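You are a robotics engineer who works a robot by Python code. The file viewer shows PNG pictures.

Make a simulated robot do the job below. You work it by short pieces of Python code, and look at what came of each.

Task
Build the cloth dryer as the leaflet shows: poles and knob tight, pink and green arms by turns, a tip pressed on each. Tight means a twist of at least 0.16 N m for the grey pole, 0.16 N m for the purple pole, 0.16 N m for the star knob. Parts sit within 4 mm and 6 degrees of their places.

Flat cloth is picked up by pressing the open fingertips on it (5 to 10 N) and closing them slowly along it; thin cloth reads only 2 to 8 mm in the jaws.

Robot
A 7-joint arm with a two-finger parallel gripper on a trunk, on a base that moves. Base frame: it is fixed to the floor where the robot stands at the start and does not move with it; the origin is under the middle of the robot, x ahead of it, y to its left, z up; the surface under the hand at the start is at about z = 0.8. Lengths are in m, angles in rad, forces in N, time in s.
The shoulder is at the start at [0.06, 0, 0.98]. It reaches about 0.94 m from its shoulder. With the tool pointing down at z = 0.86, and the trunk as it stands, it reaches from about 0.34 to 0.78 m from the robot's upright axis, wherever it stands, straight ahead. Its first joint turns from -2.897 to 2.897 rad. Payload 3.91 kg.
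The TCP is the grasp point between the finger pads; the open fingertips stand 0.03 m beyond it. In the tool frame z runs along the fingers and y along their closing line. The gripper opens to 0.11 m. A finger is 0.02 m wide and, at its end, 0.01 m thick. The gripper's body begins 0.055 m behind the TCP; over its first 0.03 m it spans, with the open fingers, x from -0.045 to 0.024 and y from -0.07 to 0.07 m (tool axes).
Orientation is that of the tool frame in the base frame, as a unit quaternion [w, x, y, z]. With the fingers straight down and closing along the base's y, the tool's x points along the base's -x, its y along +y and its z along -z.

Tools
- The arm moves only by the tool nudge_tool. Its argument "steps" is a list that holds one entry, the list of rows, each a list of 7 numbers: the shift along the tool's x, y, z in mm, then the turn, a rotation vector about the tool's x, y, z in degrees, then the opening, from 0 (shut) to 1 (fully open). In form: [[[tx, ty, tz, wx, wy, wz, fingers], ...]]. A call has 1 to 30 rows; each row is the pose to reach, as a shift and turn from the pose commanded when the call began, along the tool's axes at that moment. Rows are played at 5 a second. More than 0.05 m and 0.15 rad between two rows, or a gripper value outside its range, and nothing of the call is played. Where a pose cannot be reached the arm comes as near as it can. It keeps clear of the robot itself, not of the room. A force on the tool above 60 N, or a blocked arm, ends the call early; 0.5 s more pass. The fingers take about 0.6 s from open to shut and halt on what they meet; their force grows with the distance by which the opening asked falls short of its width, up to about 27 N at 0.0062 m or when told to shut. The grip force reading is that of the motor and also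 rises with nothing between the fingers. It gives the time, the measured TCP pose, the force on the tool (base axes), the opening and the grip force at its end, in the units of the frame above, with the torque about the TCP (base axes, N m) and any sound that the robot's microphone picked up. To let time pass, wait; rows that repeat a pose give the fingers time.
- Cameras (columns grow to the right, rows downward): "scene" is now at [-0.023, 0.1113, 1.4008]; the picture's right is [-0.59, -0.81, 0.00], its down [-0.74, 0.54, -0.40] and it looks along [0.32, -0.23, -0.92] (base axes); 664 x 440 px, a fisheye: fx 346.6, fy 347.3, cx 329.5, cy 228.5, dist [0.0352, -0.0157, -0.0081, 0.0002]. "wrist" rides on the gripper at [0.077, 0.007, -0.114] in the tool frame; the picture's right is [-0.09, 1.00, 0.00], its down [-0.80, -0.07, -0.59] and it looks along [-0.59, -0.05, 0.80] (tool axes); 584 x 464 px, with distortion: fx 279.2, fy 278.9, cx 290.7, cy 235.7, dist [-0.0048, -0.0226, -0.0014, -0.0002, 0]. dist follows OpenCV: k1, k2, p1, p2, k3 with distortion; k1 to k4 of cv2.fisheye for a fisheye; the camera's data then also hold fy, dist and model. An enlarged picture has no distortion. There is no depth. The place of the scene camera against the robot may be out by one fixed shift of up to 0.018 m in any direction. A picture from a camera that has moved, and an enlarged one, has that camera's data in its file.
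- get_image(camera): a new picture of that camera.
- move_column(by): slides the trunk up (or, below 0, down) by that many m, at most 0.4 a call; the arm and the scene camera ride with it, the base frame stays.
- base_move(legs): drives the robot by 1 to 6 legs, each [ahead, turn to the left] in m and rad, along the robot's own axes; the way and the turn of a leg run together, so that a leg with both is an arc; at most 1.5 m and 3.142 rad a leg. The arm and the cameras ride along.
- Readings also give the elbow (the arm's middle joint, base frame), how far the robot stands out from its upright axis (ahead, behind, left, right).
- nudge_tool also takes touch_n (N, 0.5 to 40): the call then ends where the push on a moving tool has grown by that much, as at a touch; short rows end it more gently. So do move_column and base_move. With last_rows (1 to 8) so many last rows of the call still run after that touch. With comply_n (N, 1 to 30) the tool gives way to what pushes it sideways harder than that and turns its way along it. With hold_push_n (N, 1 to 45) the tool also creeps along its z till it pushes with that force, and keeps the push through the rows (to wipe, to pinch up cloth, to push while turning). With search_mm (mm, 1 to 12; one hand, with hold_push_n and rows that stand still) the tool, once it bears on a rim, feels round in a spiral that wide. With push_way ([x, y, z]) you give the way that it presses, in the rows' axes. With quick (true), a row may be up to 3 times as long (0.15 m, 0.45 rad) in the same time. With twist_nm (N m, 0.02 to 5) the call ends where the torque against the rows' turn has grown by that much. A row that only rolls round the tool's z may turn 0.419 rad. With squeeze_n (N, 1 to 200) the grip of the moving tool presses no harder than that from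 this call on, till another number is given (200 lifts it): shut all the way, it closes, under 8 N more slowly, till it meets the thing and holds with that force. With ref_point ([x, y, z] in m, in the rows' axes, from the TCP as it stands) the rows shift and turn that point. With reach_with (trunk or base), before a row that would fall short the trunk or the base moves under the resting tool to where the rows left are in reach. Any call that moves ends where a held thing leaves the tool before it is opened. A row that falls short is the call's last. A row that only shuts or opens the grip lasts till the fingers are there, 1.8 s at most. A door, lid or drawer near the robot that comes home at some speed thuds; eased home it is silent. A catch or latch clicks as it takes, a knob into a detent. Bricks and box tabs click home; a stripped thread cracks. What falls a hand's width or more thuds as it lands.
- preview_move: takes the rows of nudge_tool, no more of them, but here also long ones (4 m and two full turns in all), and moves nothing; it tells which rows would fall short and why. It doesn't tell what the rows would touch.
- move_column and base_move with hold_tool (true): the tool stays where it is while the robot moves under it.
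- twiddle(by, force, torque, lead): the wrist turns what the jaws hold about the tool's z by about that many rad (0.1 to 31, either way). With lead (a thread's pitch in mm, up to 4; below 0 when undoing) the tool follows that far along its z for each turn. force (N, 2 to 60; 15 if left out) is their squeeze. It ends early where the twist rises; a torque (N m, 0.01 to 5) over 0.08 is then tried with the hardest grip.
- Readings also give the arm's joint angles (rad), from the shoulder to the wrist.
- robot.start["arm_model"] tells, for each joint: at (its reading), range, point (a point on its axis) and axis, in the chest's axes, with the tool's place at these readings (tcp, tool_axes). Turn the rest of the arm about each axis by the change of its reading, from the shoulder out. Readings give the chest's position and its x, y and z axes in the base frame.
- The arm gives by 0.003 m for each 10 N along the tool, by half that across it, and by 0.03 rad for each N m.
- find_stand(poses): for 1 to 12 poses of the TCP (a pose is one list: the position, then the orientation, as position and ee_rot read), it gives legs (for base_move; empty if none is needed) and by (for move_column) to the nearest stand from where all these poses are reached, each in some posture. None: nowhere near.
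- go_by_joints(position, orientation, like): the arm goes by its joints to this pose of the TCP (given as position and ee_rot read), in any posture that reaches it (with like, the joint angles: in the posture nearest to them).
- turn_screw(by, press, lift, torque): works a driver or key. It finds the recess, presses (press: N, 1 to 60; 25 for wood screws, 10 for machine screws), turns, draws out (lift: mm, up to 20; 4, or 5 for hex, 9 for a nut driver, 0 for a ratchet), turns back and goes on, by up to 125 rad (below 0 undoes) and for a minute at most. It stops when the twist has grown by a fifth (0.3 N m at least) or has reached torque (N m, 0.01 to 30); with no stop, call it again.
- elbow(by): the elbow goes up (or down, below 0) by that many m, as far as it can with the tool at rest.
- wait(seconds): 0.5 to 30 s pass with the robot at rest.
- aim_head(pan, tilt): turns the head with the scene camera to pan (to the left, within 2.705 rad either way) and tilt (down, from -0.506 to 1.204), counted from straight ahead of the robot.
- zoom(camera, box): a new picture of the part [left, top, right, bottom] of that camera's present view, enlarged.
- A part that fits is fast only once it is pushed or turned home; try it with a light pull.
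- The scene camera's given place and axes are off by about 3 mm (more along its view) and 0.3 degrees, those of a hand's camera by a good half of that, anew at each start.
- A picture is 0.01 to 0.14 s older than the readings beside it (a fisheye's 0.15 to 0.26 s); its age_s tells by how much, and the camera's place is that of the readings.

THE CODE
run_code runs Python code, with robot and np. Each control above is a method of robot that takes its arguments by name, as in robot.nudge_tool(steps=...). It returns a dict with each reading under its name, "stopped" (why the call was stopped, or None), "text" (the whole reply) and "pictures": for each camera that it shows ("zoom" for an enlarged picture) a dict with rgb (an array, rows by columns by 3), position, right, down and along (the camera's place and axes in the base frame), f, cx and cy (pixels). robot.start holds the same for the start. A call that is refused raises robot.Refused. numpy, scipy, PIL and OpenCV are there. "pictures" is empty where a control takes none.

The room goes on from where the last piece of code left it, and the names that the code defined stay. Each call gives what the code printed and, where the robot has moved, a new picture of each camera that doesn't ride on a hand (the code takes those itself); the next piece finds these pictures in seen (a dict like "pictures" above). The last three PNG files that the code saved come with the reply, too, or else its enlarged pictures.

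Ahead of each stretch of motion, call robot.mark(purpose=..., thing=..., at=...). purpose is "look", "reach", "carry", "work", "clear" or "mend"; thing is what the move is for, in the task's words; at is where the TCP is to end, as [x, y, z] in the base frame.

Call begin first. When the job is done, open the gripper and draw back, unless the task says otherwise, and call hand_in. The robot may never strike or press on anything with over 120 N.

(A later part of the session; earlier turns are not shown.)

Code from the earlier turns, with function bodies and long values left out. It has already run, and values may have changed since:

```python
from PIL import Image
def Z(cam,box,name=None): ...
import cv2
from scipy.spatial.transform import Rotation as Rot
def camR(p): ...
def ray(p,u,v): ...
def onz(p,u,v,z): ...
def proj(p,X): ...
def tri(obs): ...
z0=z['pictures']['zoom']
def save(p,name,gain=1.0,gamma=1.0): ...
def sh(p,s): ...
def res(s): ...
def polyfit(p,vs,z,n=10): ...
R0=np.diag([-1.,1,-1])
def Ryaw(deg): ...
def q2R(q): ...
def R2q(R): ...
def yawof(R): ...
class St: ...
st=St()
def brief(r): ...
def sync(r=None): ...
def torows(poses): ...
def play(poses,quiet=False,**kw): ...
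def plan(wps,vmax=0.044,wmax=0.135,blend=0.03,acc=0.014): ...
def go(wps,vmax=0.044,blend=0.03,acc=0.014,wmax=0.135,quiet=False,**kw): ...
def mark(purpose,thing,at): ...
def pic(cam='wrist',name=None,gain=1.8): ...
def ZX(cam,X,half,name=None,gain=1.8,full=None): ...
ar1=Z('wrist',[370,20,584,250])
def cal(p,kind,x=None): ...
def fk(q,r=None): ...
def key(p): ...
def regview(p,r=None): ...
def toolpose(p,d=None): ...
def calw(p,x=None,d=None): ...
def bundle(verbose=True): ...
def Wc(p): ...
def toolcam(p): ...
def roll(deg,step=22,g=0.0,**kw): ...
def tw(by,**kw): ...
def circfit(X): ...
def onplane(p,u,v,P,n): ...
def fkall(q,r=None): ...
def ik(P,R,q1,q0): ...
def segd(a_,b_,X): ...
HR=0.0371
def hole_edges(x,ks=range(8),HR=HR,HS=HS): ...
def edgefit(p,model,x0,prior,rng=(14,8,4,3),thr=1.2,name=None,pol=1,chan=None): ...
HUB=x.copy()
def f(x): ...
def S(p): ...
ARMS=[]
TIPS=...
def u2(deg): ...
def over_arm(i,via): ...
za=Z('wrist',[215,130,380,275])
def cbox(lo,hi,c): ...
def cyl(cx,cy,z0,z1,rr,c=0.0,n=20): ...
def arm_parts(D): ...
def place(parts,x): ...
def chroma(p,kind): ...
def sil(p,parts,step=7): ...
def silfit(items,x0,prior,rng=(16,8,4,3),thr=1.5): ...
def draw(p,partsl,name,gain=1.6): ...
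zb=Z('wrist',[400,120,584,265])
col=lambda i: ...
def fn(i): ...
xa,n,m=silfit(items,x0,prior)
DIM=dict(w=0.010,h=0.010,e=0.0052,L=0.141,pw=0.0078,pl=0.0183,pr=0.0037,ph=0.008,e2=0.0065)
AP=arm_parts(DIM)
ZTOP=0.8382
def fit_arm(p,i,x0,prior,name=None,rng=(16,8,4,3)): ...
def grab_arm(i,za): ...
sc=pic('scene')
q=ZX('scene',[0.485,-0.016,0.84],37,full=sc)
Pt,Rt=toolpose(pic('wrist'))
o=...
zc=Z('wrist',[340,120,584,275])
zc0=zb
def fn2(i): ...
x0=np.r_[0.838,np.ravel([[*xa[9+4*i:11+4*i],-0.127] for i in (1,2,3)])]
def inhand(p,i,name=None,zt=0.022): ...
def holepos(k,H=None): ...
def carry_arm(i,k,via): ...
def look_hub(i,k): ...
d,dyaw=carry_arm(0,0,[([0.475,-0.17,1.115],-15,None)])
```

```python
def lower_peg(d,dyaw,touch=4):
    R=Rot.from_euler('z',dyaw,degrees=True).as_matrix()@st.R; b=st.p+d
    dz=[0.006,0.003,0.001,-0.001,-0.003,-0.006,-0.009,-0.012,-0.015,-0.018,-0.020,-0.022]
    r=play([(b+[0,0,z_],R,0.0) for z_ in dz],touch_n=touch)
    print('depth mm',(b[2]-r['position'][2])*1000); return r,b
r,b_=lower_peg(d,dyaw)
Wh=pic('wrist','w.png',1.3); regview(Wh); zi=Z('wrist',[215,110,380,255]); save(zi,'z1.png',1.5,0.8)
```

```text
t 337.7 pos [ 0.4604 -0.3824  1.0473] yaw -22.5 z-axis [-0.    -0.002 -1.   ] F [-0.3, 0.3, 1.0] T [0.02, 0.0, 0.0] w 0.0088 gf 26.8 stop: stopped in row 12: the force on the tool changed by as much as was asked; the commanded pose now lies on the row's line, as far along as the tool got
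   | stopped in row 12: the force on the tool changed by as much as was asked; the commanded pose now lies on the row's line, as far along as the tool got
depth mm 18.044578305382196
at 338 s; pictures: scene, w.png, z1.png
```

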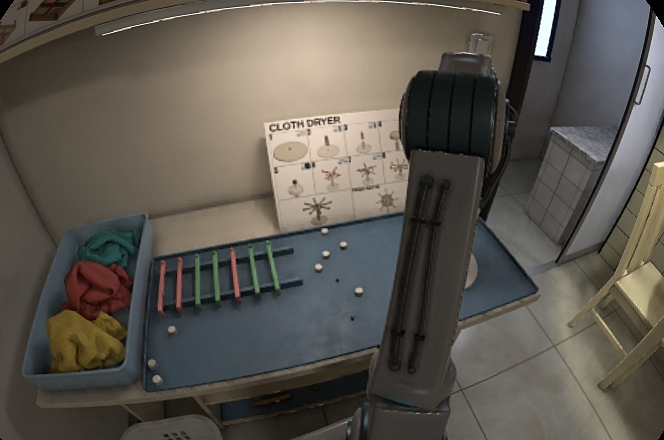

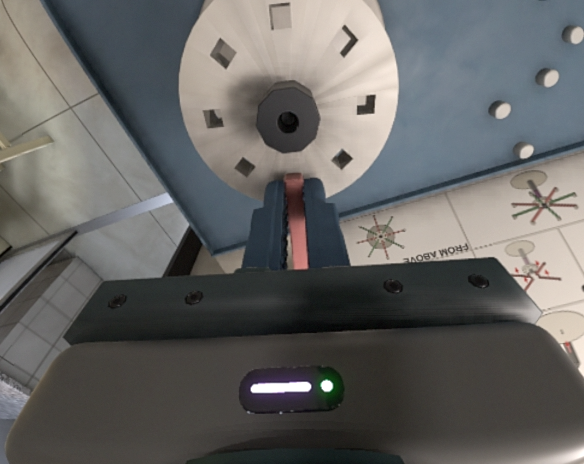

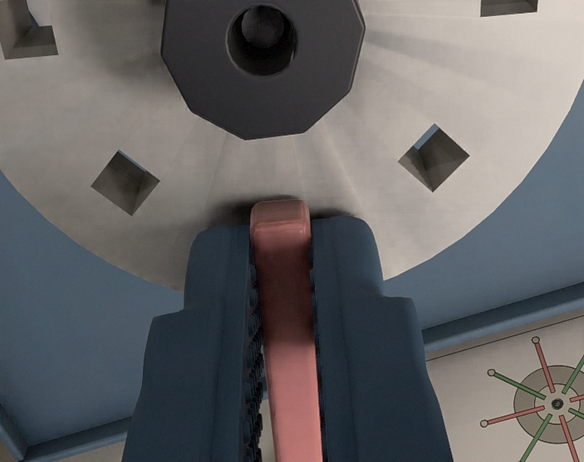

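```python
mark('work','pink arm',st.p)
z_before=toolpose(Wh)[0][2]
r=robot.nudge_tool(steps=[[[0,0,0,0,0,0,0.0]]*5],hold_push_n=12); st.last=r; sync(r); brief(r)
Wh2=pic('wrist','w.png',1.3); regview(Wh2); zi2=Z('wrist',[215,110,380,255]); save(zi2,'z1.png',1.5,0.8)
print(z_before,toolpose(Wh2)[0])
```

```text
t 338.9 pos [ 0.4606 -0.3823  1.0472] yaw -22.5 z-axis [ 0.003 -0.005 -1.   ] F [1.4, -0.1, 12.3] T [0.05, 0.08, 0.03] w 0.0088 gf 26.5 stop: None
   | mean force: [1.07, -0.55, 10.46]
1.0474406659032127 [ 0.461  -0.3829  1.0465]
at 339 s; pictures: scene, w.png, z1.png
```

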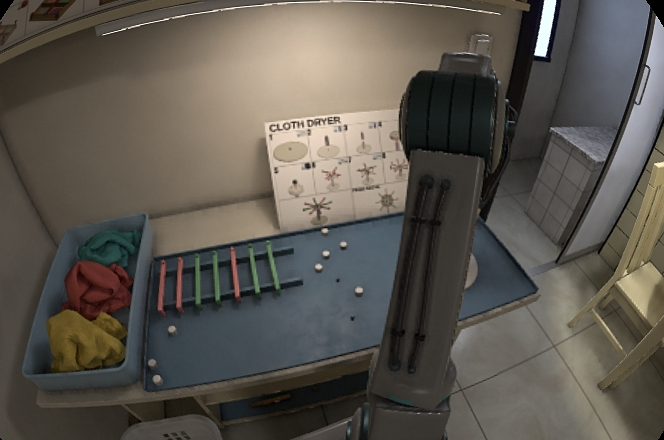

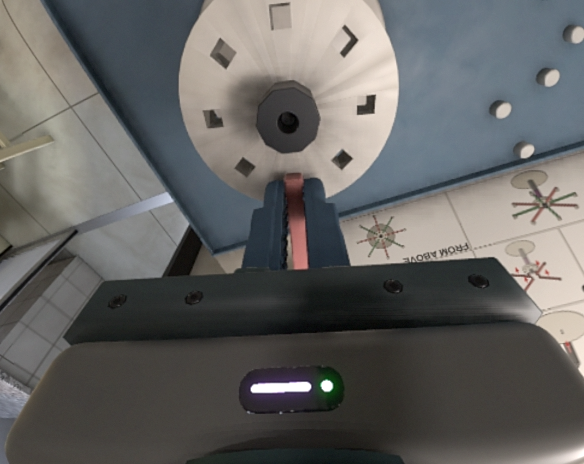

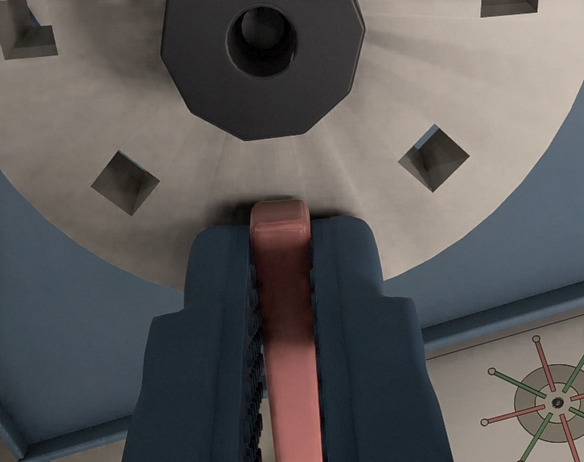

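```python
r=robot.nudge_tool(steps=[[[0,0,-2.0,0,0,0,0.0],[0,0,-3.8,0,0,0,0.0]]+[[0,0,-4.9,0,0,0,0.0]]*4]); st.last=r; sync(r); brief(r)
Wh3=pic('wrist','w.png',1.3); regview(Wh3); zi3=Z('wrist',[215,110,380,255]); save(zi3,'z1.png',1.5,0.8)
print(toolpose(Wh3)[0])
```

```text
t 340.2 pos [ 0.4601 -0.3822  1.0474] yaw -22.5 z-axis [ 0.004 -0.003 -1.   ] F [0.9, -0.9, 0.4] T [-0.04, -0.1, -0.01] w 0.0088 gf 26.4 stop: None
   | mean force: [1.57, -0.78, 0.86]
[ 0.4605 -0.3828  1.047 ]
at 340 s; pictures: scene, w.png, z1.png
```

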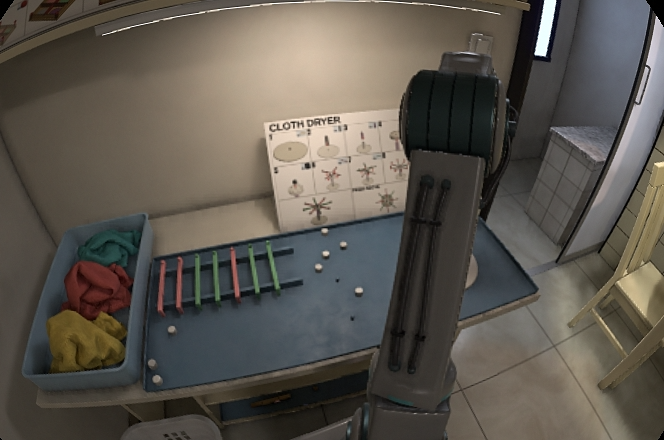

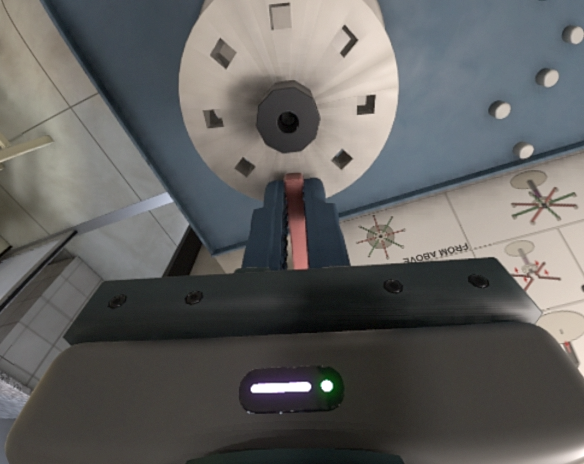

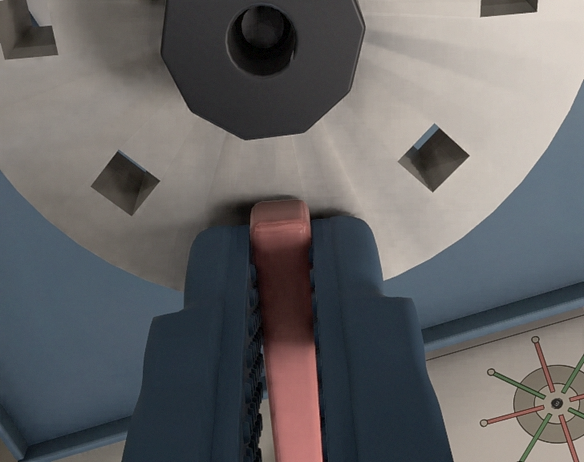

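```python
r=robot.nudge_tool(steps=[[[0,0,-1.5,0,0,0,0.0]]*4]); st.last=r; sync(r); brief(r)
Wh3=pic('wrist','w.png',1.3); regview(Wh3); zi4=Z('wrist',[215,110,380,255]); save(zi4,'z1.png',1.5,0.8)
print(toolpose(Wh3)[0])
def shiftpx(p1,p2,box):
    g=lambda p:np.float32(p['rgb'].mean(2))[box[1]:box[3],box[0]:box[2]]
    return cv2.phaseCorrelate(g(p1),g(p2),cv2.createHanningWindow((box[2]-box[0],box[3]-box[1]),cv2.CV_32F))[0]
for z_ in (zi2,zi3,zi4): print(shiftpx(zi,z_,(70,130,180,240)),shiftpx(zi,z_,(380,105,490,215)))
```

```text
t 341.1 pos [ 0.46   -0.3824  1.0484] yaw -22.5 z-axis [ 0.002 -0.002 -1.   ] F [1.1, -0.2, -0.8] T [0.0, -0.02, -0.01] w 0.0088 gf 27.1 stop: None
   | mean force: [0.81, -0.57, -0.49]
[ 0.4608 -0.3824  1.0483]
(0.025577248882292736, 0.03456776905433401) (0.2139406771315393, 0.32343580041678877)
(-0.03852500876032394, 0.11624570671592949) (-0.059366049217977945, 0.00330484804334219)
(0.6639450910083937, -1.6368048467477863) (-0.7261855217472402, -1.7592500852349744)
at 341 s; pictures: scene, w.png, z1.png
```

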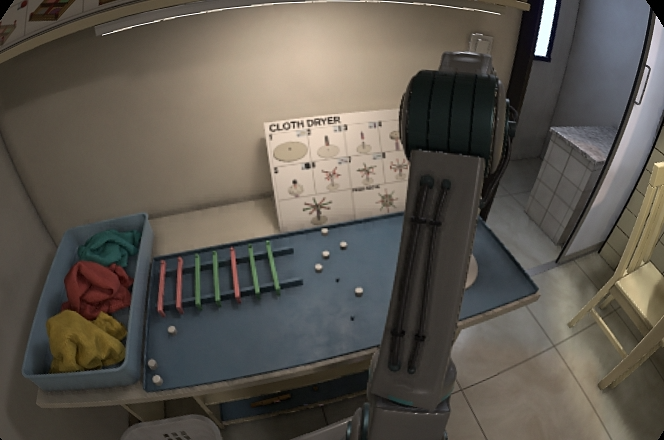

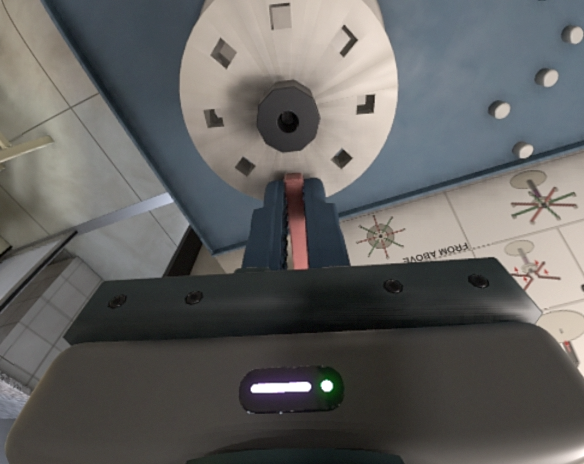

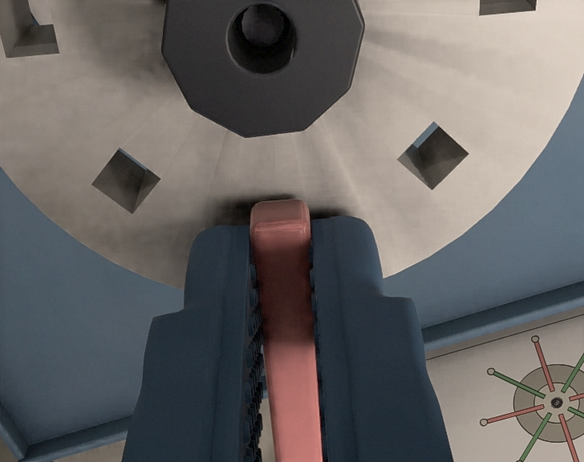

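```python
mark('work','pink arm',st.p-[0,0,0.001])
r=robot.nudge_tool(steps=[[[0,0,1.5,0,0,0,0.0],[0,0,3.0,0,0,0,0.0],[0,0,3.0,0,0,0,0.0]]]); st.last=r; brief(r)
Wh3=pic('wrist'); regview(Wh3); st.p=toolpose(Wh3)[0]-[0,0,0.0018]; st.R=Ryaw(-22.5)
def release(thing,g=0.2):
    mark('clear',thing,st.p+[0,0,0.04])
    return play([(st.p+[0,0,0.0015],st.R,0.11),(st.p+[0,0,0.002],st.R,g)],quiet=True)
release('pink arm')
r=over_arm(3,[(st.p+[0,0,0.05],None,None),([0.48,-0.15,1.10],-12,0.24)])
Wa=pic('wrist','w.png',1.5); regview(Wa); za=Z('wrist',[215,130,380,275])
sc=pic('scene'); q=ZX('scene',[0.49,-0.39,1.02],37,'z1.png',gain=1.3,full=sc)
```

```text
t 341.8 pos [ 0.4591 -0.3825  1.0477] yaw -22.5 z-axis [ 0.002 -0.002 -1.   ] F [0.5, 0.6, 3.7] T [0.01, 0.05, 0.0] w 0.0088 gf 26.7 stop: None
t 346.4 pos [0.5016 0.1169 0.8876] yaw -7.2 z-axis [ 0.  0. -1.] F [0.0, -0.4, -0.4] T [-0.01, -0.04, -0.02] w 0.0262 gf 0.1 stop: None
at 346 s; pictures: scene, w.png, z1.png
```

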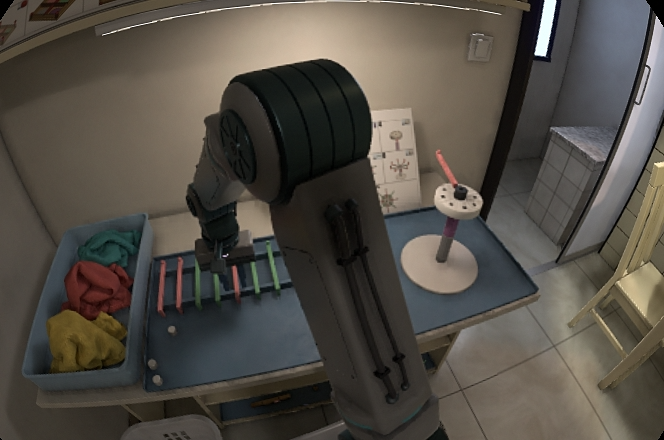

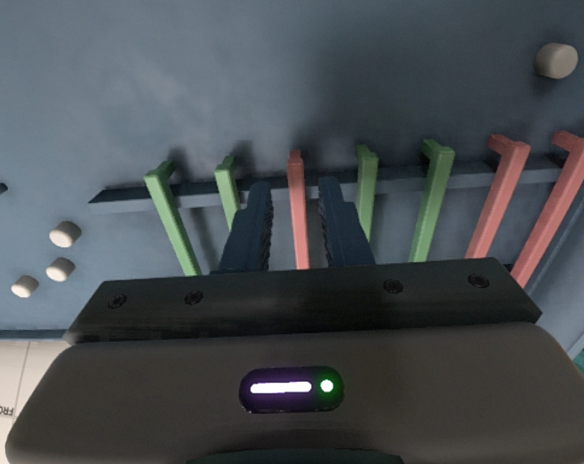

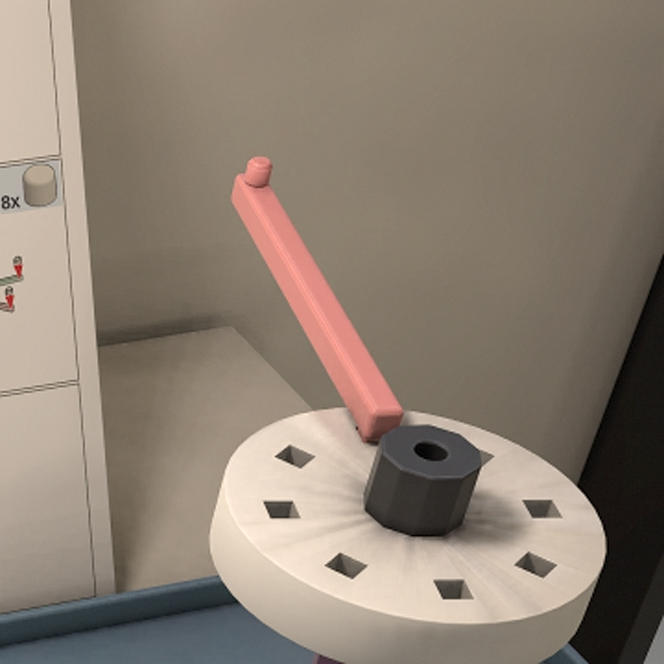

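```python
H,n,m=edgefit(S(q),hole_edges,HUB,np.array([0.003,0.003,0.0003,0.03]),rng=(24,12,6,3)); print(H,np.degrees(H[3]),n,m)
hp,a_=holepos(0,H)
def fn(x): return place([AP[0],AP[2]],np.r_[hp[:2],hp[2]+0.010+x[0],np.radians(a_)+x[1],x[2]])
xx,n,m=silfit([(S(q),chroma(q,'pink'),fn)],[0,0,0],np.array([0.003,0.03,0.03])); print('gap mm',xx[0]*1000,'dyaw, droop deg',np.degrees(xx[1:]),n,m)
draw(S(q),[fn(xx)],'z3.png',1.2)
Image.open('z3.png').crop((280,340,480,540)).resize((800,800),Image.BICUBIC).save('z3.png')
def grab_arm(i,za):
    e_,hd=ARMS[i]
    x,n,m=silfit([(Wc(za),chroma(za,col(i)),lambda x:place(AP,np.r_[x[:2],ZTOP,x[2]]))],np.r_[e_+0.0065*u2(hd),np.radians(hd)],np.array([0.003,0.003,0.02]))
    print('arm',x,np.degrees(x[2]).round(1),n,m); assert n>0.65*m and m>50
    Pt,Rt=toolpose(za); hd=np.degrees(x[2])
    want=np.r_[x[:2]+0.008*u2(hd),ZTOP+0.0225]; tgt=st.p+(want-Pt)
    ps=plan([(tgt,yawof(st.R)+hd-yawof(Rt),0.22)],vmax=0.02,acc=0.008); ps+=[(ps[-1][0],ps[-1][1],0.0)]
    r=play(ps,squeeze_n=200)
    Wb=pic('wrist'); regview(Wb); zb=Z('wrist',[215,130,380,275])
    x,n,m=inhand(zb,i,'z2.png'); print('in hand',x[:2]*1000,np.degrees(x[2:]),n,m)
    assert 0.007<r['grip_width']<0.011
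grab_arm(3,za)
```

```text
[ 0.418  -0.3669  1.0153 -0.3942] -22.58794001154955 135 160
gap mm 1.4398052570840987 dyaw, droop deg [0.0646 2.214 ] 89 96
arm [ 0.4967  0.1181 -0.1274] -7.3 87 98
t 348.0 pos [0.5045 0.1168 0.8609] yaw -7.2 z-axis [ 0.  0. -1.] F [-0.2, -0.8, -0.7] T [-0.02, -0.04, 0.02] w 0.0089 gf 26.6 stop: None
in hand [ 7.8455 -0.0675] [-0.0357  0.0022] 57 84
at 348 s; pictures: scene, z3.png, z2.png
```

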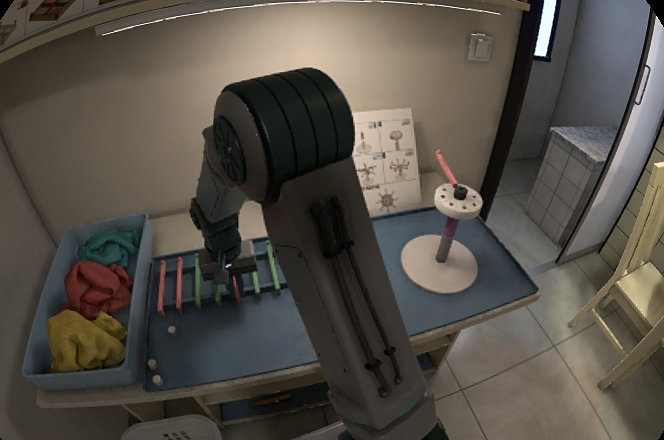

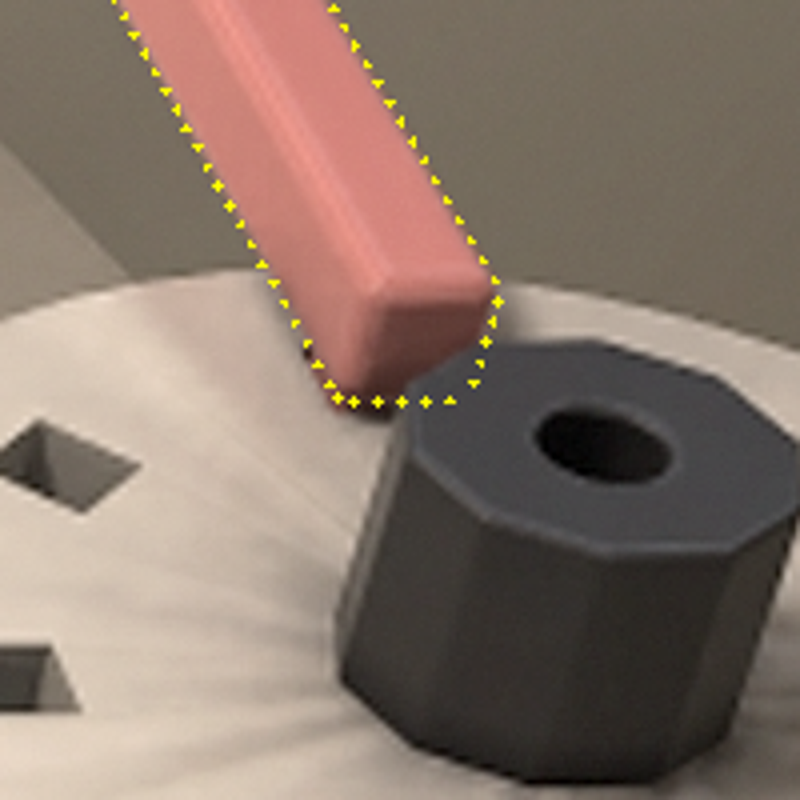

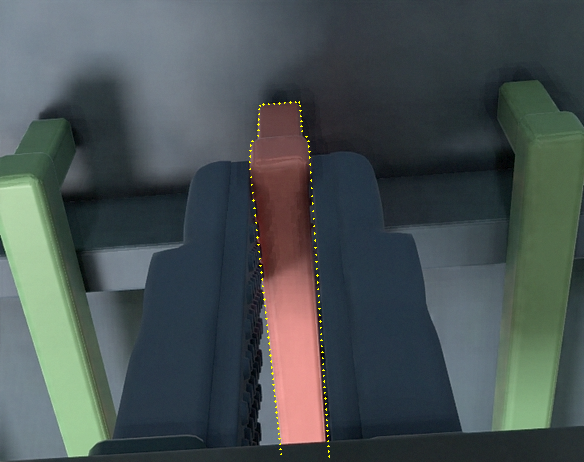

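```python
d,dyaw=carry_arm(3,-2,[([0.47,-0.08,1.115],-40,None)])
assert np.linalg.norm(d[:2])<0.004 and abs(dyaw)<2
r,b_=lower_peg(d,dyaw)
Wh=pic('wrist','w.png',1.3); regview(Wh); zi=Z('wrist',[215,110,380,255]); save(zi,'z2.png',1.5,0.8)
```

```text
t 352.6 pos [ 0.4021 -0.4098  1.0762] yaw -112.4 z-axis [ 0.004 -0.007 -1.   ] F [0.1, 0.3, -0.8] T [0.02, -0.01, 0.0] w 0.0089 gf 27.2 stop: None
hub [ 0.4198 -0.3657  1.0158 -0.3909] -22.4 75 160
in hand [ 7.6605 -0.0868] [-0.2728  0.0021] 42 82
foot [ 0.4053 -0.4027  1.0248] hole [ 0.4057 -0.4     1.0158] shift [ 0.3972  2.6693 -8.9473] dyaw 0.37183083112952886 tool z [ 0.003  -0.0046 -1.    ]
t 355.6 pos [ 0.4022 -0.4063  1.048 ] yaw -112.0 z-axis [ 0.003 -0.005 -1.   ] F [-0.3, -1.5, -0.2] T [-0.04, 0.02, -0.02] w 0.0089 gf 27.4 stop: stopped in row 12: the force on the tool changed by as much as was asked; the commanded pose now lies on the row's line, as far along as the tool got
   | stopped in row 12: the force on the tool changed by as much as was asked; the commanded pose now lies on the row's line, as far along as the tool got
depth mm 18.452682376014494
at 356 s; pictures: scene, z1.png, w.png, z2.png
```

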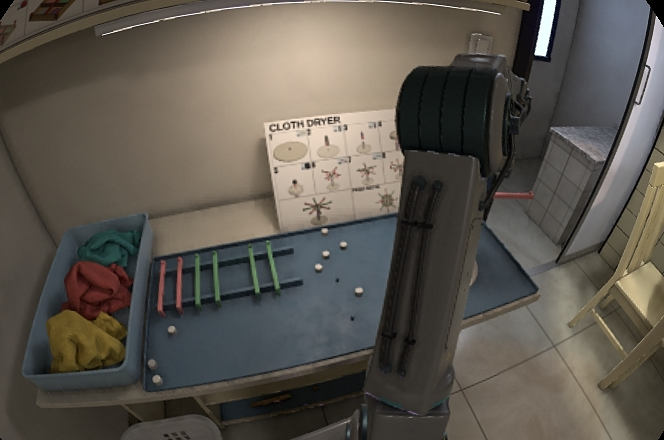

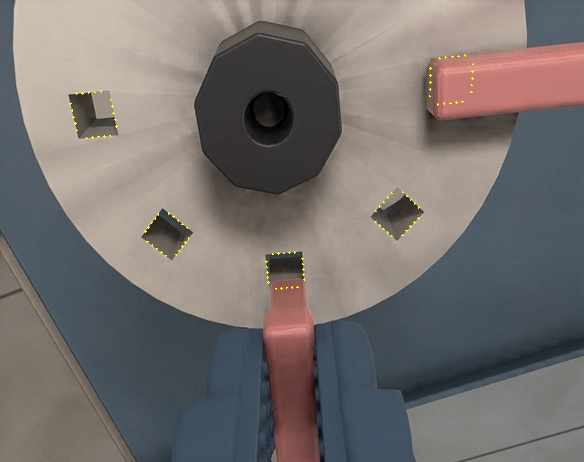

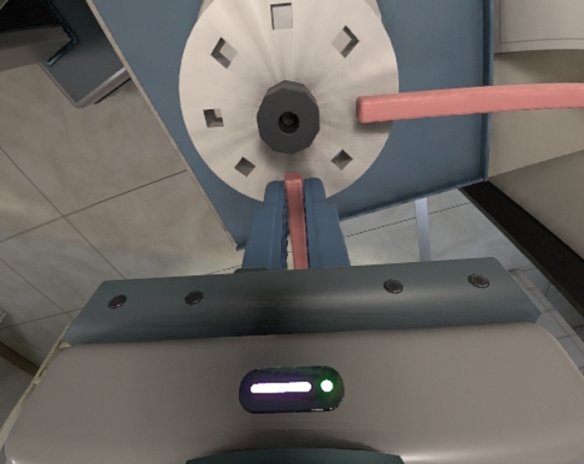

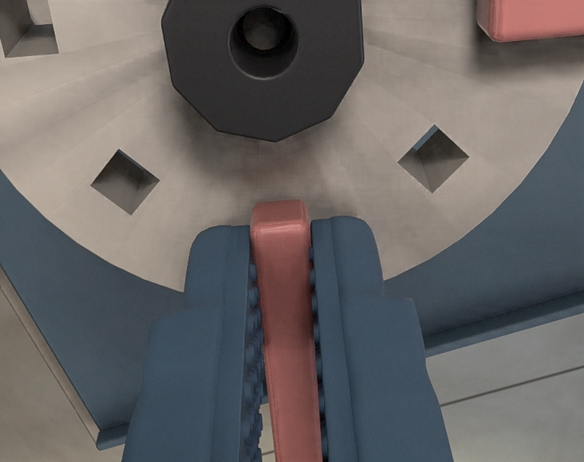

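```python
zw=Z('wrist',[170,0,420,200])
H,n,m=edgefit(Wc(zw),hole_edges,HUB,np.array([0.003,0.003,0.003,0.03])); print(H,n,m,'hub top below TCP',toolpose(zw)[0][2]-H[2])
mark('work','pink arm',st.p)
r=robot.nudge_tool(steps=[[[0,0,0,0,0,0,0.0]]*6],hold_push_n=22); st.last=r; sync(r); brief(r)
Wh2=pic('wrist'); regview(Wh2); zi2=Z('wrist',[215,110,380,255]); save(zi2,'z1.png',1.5,0.8)
print(shiftpx(zi,zi2,(70,130,180,240)),shiftpx(zi,zi2,(380,105,490,215)),shiftpx(zi,zi2,(245,190,320,260)))
```

```text
[ 0.4198 -0.3655  1.0155 -0.392 ] 121 160 hub top below TCP 0.03178484133802151
t 357.1 pos [ 0.4016 -0.407   1.0488] yaw -112.0 z-axis [ 0.009 -0.01  -1.   ] F [0.5, -3.4, 21.1] T [0.03, 0.0, 0.01] w 0.0089 gf 27.2 stop: None
   | mean force: [-0.1, -2.58, 17.5]
(-0.33058787488947416, 1.2168063201752872) (-0.08402179315634584, 0.04315381334622259) (0.4741756716234349, 0.33234122813375677)
at 357 s; pictures: scene, z1.png
```

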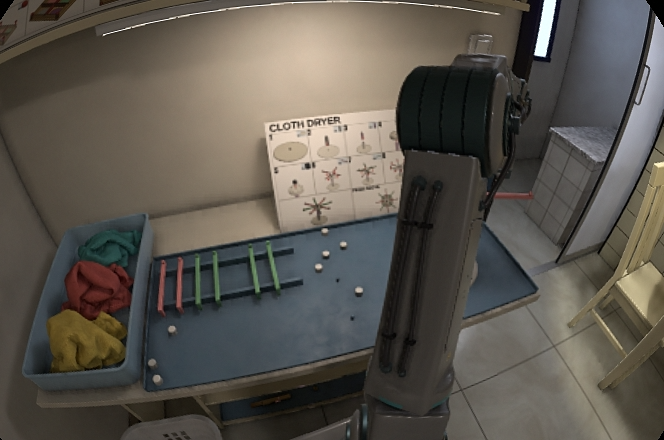

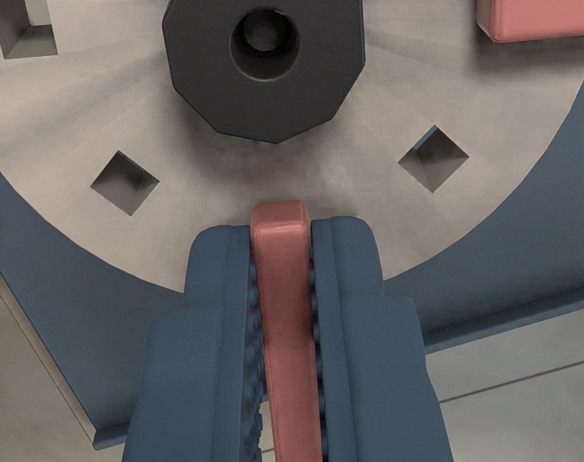

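```python
def resync(dz=0.0,yaw=None):
    Wq=pic('wrist'); regview(Wq); P,R=toolpose(Wq); st.p=P+[0,0,dz]; st.R=Ryaw(yawof(R) if yaw is None else yaw)
mark('clear','pink arm',st.p+[0,0,0.04])
r=robot.nudge_tool(steps=[[[0,0,-4,0,0,0,0.0],[0,0,-7.5,0,0,0,0.0],[0,0,-8.3,0,0,0,0.0],[0,0,-8.5,0,0,0,0.2]]]); st.last=r; st.g=0.2; brief(r); resync()
r=over_arm(6,[(st.p+[0,0,0.055],None,None),([0.47,-0.05,1.11],-35,0.24)])
Wa=pic('wrist','w.png',1.5); regview(Wa); za=Z('wrist',[215,130,380,275])
sc=pic('scene'); q=ZX('scene',[0.385,-0.44,1.02],45,'z1.png',gain=1.3,full=sc)
grab_arm(6,za)
```

```text
t 358.3 pos [ 0.4029 -0.4051  1.0468] yaw -112.0 z-axis [-0.002 -0.001 -1.   ] F [0.1, 0.2, -0.3] T [-0.02, 0.0, -0.01] w 0.0218 gf 0.1 stop: None
t 363.5 pos [0.5207 0.2502 0.8866] yaw -7.3 z-axis [-0.002 -0.004 -1.   ] F [-0.8, -0.5, 0.4] T [-0.03, -0.04, -0.05] w 0.0259 gf 0.0 stop: None
arm [ 0.5141  0.2518 -0.1294] -7.4 87 98
t 365.1 pos [0.5222 0.2526 0.861 ] yaw -7.3 z-axis [-0.002 -0.002 -1.   ] F [-0.4, -0.5, -0.4] T [-0.04, -0.01, -0.01] w 0.009 gf 27.1 stop: None
in hand [7.8025 0.0213] [-0.5502  0.0012] 59 80
at 365 s; pictures: scene, w.png, z1.png, z2.png
```

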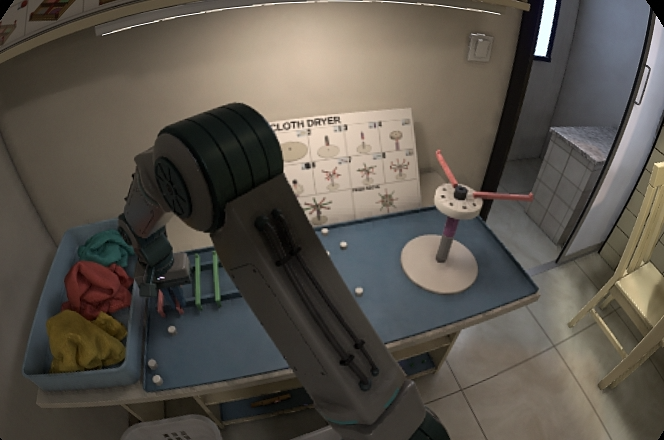

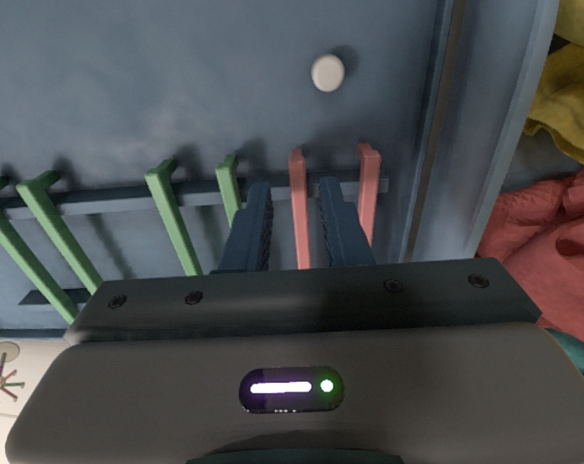

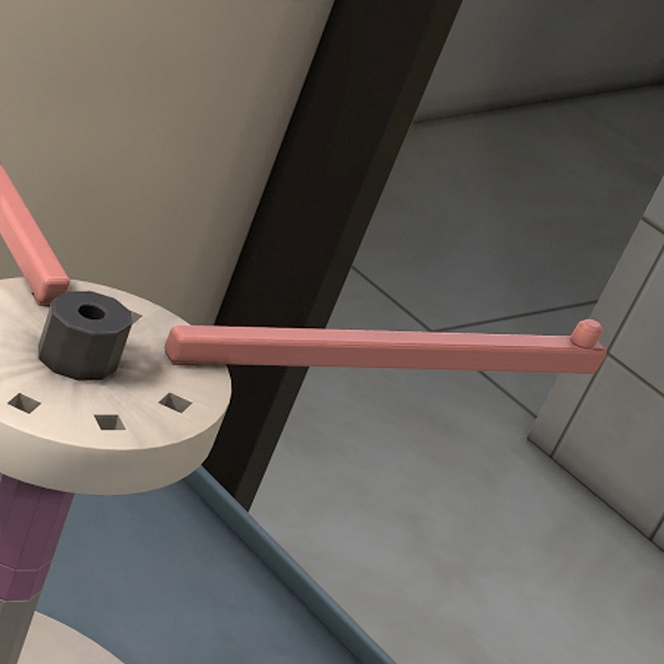

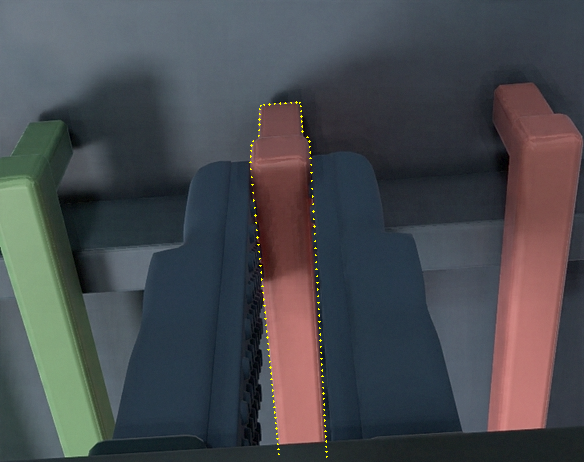

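```python
Wb=pic('wrist'); zb1=Z('wrist',[380,0,584,260]); save(zb1,'z1.png',1.6,0.8)
save(Wa,'z2.png',1.6,0.8)
save(z0,'z3.png',1.6,0.8)
```

```text
at 365 s; pictures: z1.png, z2.png, z3.png
```

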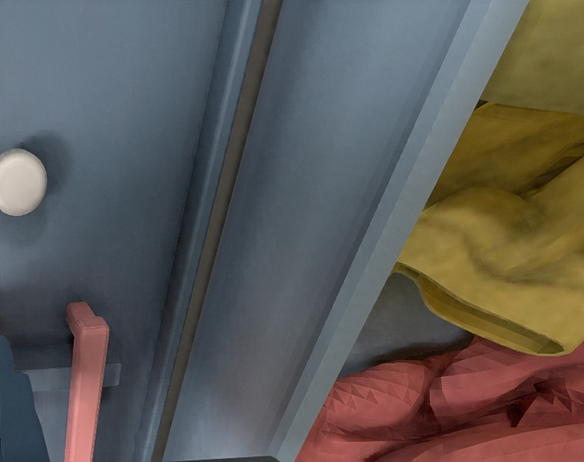

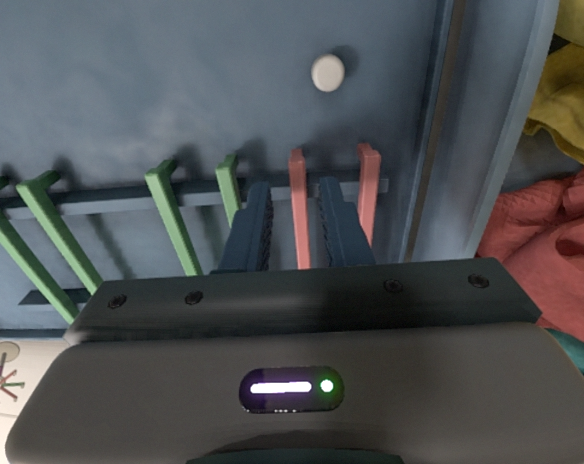

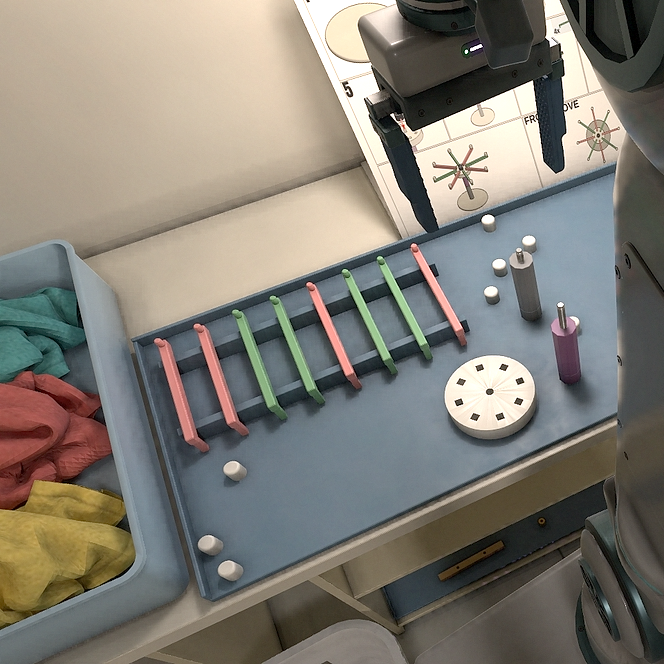

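```python
def lineplane(p,a_,b_):
    o,d1=ray(p,*a_); _,d2=ray(p,*b_); n=np.cross(d1,d2); return o,n/np.linalg.norm(n)
o_,n_=lineplane(cal(z0,'s'),(82,320),(134,535))
ey=np.array([np.sin(np.radians(7.3)),np.cos(np.radians(7.3)),0])
for uv in ((529,1),(400,257),(296,460)):
    X=onplane(Wc(zb1),*uv,o_,n_); print('rim inner',X,X@ey)
zr=X[2]
for uv in ((470,1),(272,455)): X=onz(Wc(zb1),*uv,zr-0.004); print('rim outer',X,X@ey)
for uv in ((222,1),(137,460)): X=onz(Wc(zb1),*uv,0.8075); print('tray wall foot',X,X@ey)
for uv in ((246,1),(145,460)): X=onz(Wc(zb1),*uv,0.8175); print('tray wall top',X,X@ey)
print('arm7',np.r_[ARMS[7][0],0]@ey,'tips',[round(t@ey,4) for t in TIPS[5:]])
```

```text
rim inner [0.4523 0.3602 0.8746] 0.41478917105350444
rim inner [0.493  0.3555 0.8745] 0.4152273774430643
rim inner [0.5545 0.3491 0.873 ] 0.41671767229294554
rim outer [0.4504 0.3556 0.869 ] 0.4099713025715465
rim outer [0.555  0.3444 0.869 ] 0.41211359251956525
tray wall foot [0.4381 0.3414 0.8075] 0.39428991903319416
tray wall foot [0.6084 0.3235 0.8075] 0.39820094382197757
tray wall top [0.4399 0.343  0.8175] 0.39608159432146406
tray wall top [0.5994 0.3238 0.8175] 0.3973733838437309
arm7 0.3602108297909518 tips [np.float64(0.3357), np.float64(0.38), np.float64(0.369)]
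at 365 s; pictures: none, as the robot has not moved
```

```python
def seat_arm(i,k,via):
    d,dyaw=carry_arm(i,k,via)
    assert np.linalg.norm(d[:2])<0.0045 and abs(dyaw)<2
    r,b_=lower_peg(d,dyaw)
    Wh=pic('wrist'); regview(Wh); zw=Z('wrist',[170,0,420,200])
    H,n,m=edgefit(Wc(zw),hole_edges,HUB,np.array([0.003,0.003,0.003,0.03]),name='z1.png'); dep=toolpose(zw)[0][2]-H[2]
    print(H,np.degrees(H[3]).round(2),n,m,'hub top below TCP %.4f'%dep)
    return dep
dep=seat_arm(6,2,[([0.47,0.0,1.115],20,None)])
```

```text
t 369.6 pos [ 0.4349 -0.3255  1.0731] yaw 67.2 z-axis [ 0.001 -0.004 -1.   ] F [0.4, 0.6, -0.4] T [0.0, 0.03, -0.02] w 0.009 gf 27.6 stop: None
hub [ 0.4189 -0.3663  1.015  -0.3923] -22.48 60 160
in hand [ 7.4252 -0.2344] [0.0195 0.0008] 59 82
foot [ 0.4328 -0.3324  1.0225] hole [ 0.4331 -0.3321  1.015 ] shift [ 0.2968  0.3237 -7.4126] dyaw 0.26225345268849765 tool z [-0.0008 -0.0038 -1.    ]
t 372.7 pos [ 0.4372 -0.3249  1.0474] yaw 67.7 z-axis [-0.002 -0.004 -1.   ] F [0.3, 0.0, 1.7] T [-0.01, 0.02, -0.06] w 0.009 gf 26.4 stop: stopped in row 12: the force on the tool changed by as much as was asked; the commanded pose now lies on the row's line, as far along as the tool got
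   | stopped in row 12: the force on the tool changed by as much as was asked; the commanded pose now lies on the row's line, as far along as the tool got
depth mm 20.587449632409882
[ 0.4192 -0.3659  1.0152 -0.3934] -22.54 76 160 hub top below TCP 0.0317
at 373 s; pictures: scene, w.png, z2.png, z1.png
```

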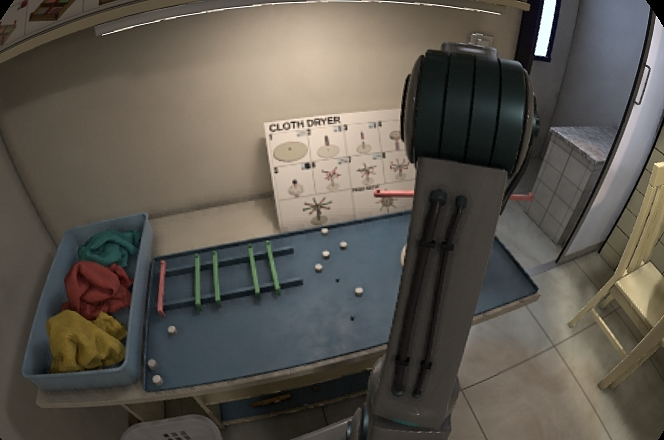

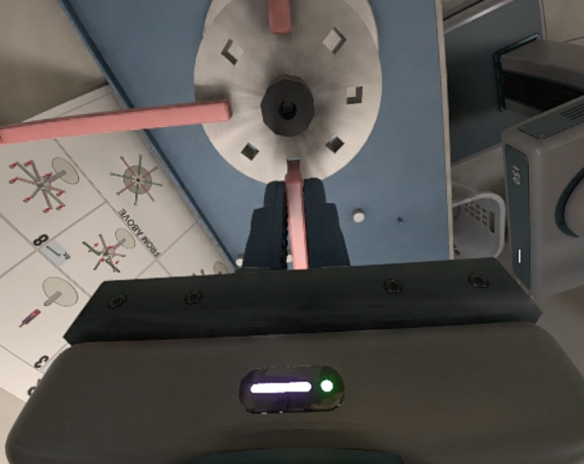

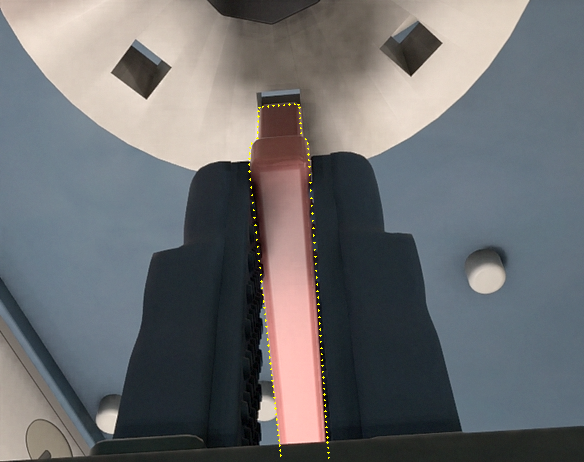

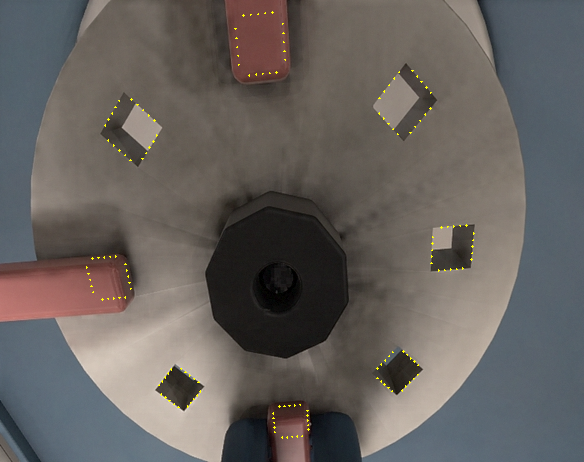

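```python
def leave(thing):
    resync()
    mark('clear',thing,st.p+[0,0,0.05])
    play([(st.p,st.R,0.18)],quiet=True)
def fetch(i,via):
    r=over_arm(i,[(st.p+[0,0,0.058],None,None)]+via)
    Wa=pic('wrist','w.png',1.5); regview(Wa); za=Z('wrist',[215,130,380,275])
    grab_arm(i,za)
leave('pink arm')
fetch(7,[([0.48,0.0,1.11],15,0.24)])
dep=seat_arm(7,-4,[([0.47,0.1,1.10],-50,None),([0.42,-0.15,1.125],-125,None)])
```

```text
t 377.9 pos [0.5269 0.2954 0.8874] yaw -7.1 z-axis [-0.002  0.    -1.   ] F [0.5, 1.4, 0.3] T [-0.03, 0.0, 0.01] w 0.0262 gf 0.0 stop: None
arm [ 0.5201  0.2961 -0.1266] -7.3 96 100
t 379.6 pos [0.5274 0.2966 0.861 ] yaw -7.5 z-axis [-0.002 -0.002 -1.   ] F [0.8, -0.3, -0.3] T [-0.02, -0.02, -0.01] w 0.009 gf 26.5 stop: None
in hand [ 8.2415 -0.1984] [-0.1954  0.0018] 62 83
t 384.2 pos [ 0.4164 -0.1623  1.1237] yaw -130.2 z-axis [ 0.003 -0.001 -1.   ] F [0.9, 0.3, 0.0] T [0.02, -0.01, -0.04] w 0.009 gf 27.4 stop: None
t 387.0 pos [ 0.3777 -0.3495  1.0754] yaw 157.4 z-axis [-0.003 -0.005 -1.   ] F [0.8, -0.4, -0.2] T [0.0, -0.03, 0.03] w 0.009 gf 27.0 stop: None
hub [ 0.4193 -0.3665  1.0152 -0.3907] -22.39 48 160
in hand [ 7.9912 -0.3192] [-0.0203  0.0013] 56 77
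foot [ 0.3851 -0.3526  1.0246] hole [ 0.385  -0.3523  1.0152] shift [-0.0843  0.2563 -9.3921] dyaw 0.2221335491777836 tool z [-0.004  -0.0063 -1.    ]
t 390.0 pos [ 0.3777 -0.3494  1.0481] yaw 157.3 z-axis [ 0.     0.002 -1.   ] F [-0.6, 0.2, 0.3] T [-0.03, -0.02, 0.02] w 0.009 gf 26.3 stop: stopped in row 12: the force on the tool changed by as much as was asked; the commanded pose now lies on the row's line, as far along as the tool got
   | stopped in row 12: the force on the tool changed by as much as was asked; the commanded pose now lies on the row's line, as far along as the tool got
depth mm 17.90793060595508
[ 0.4194 -0.366   1.0155 -0.3917] -22.44 72 160 hub top below TCP 0.0321
at 390 s; pictures: scene, w.png, z2.png, z1.png
```

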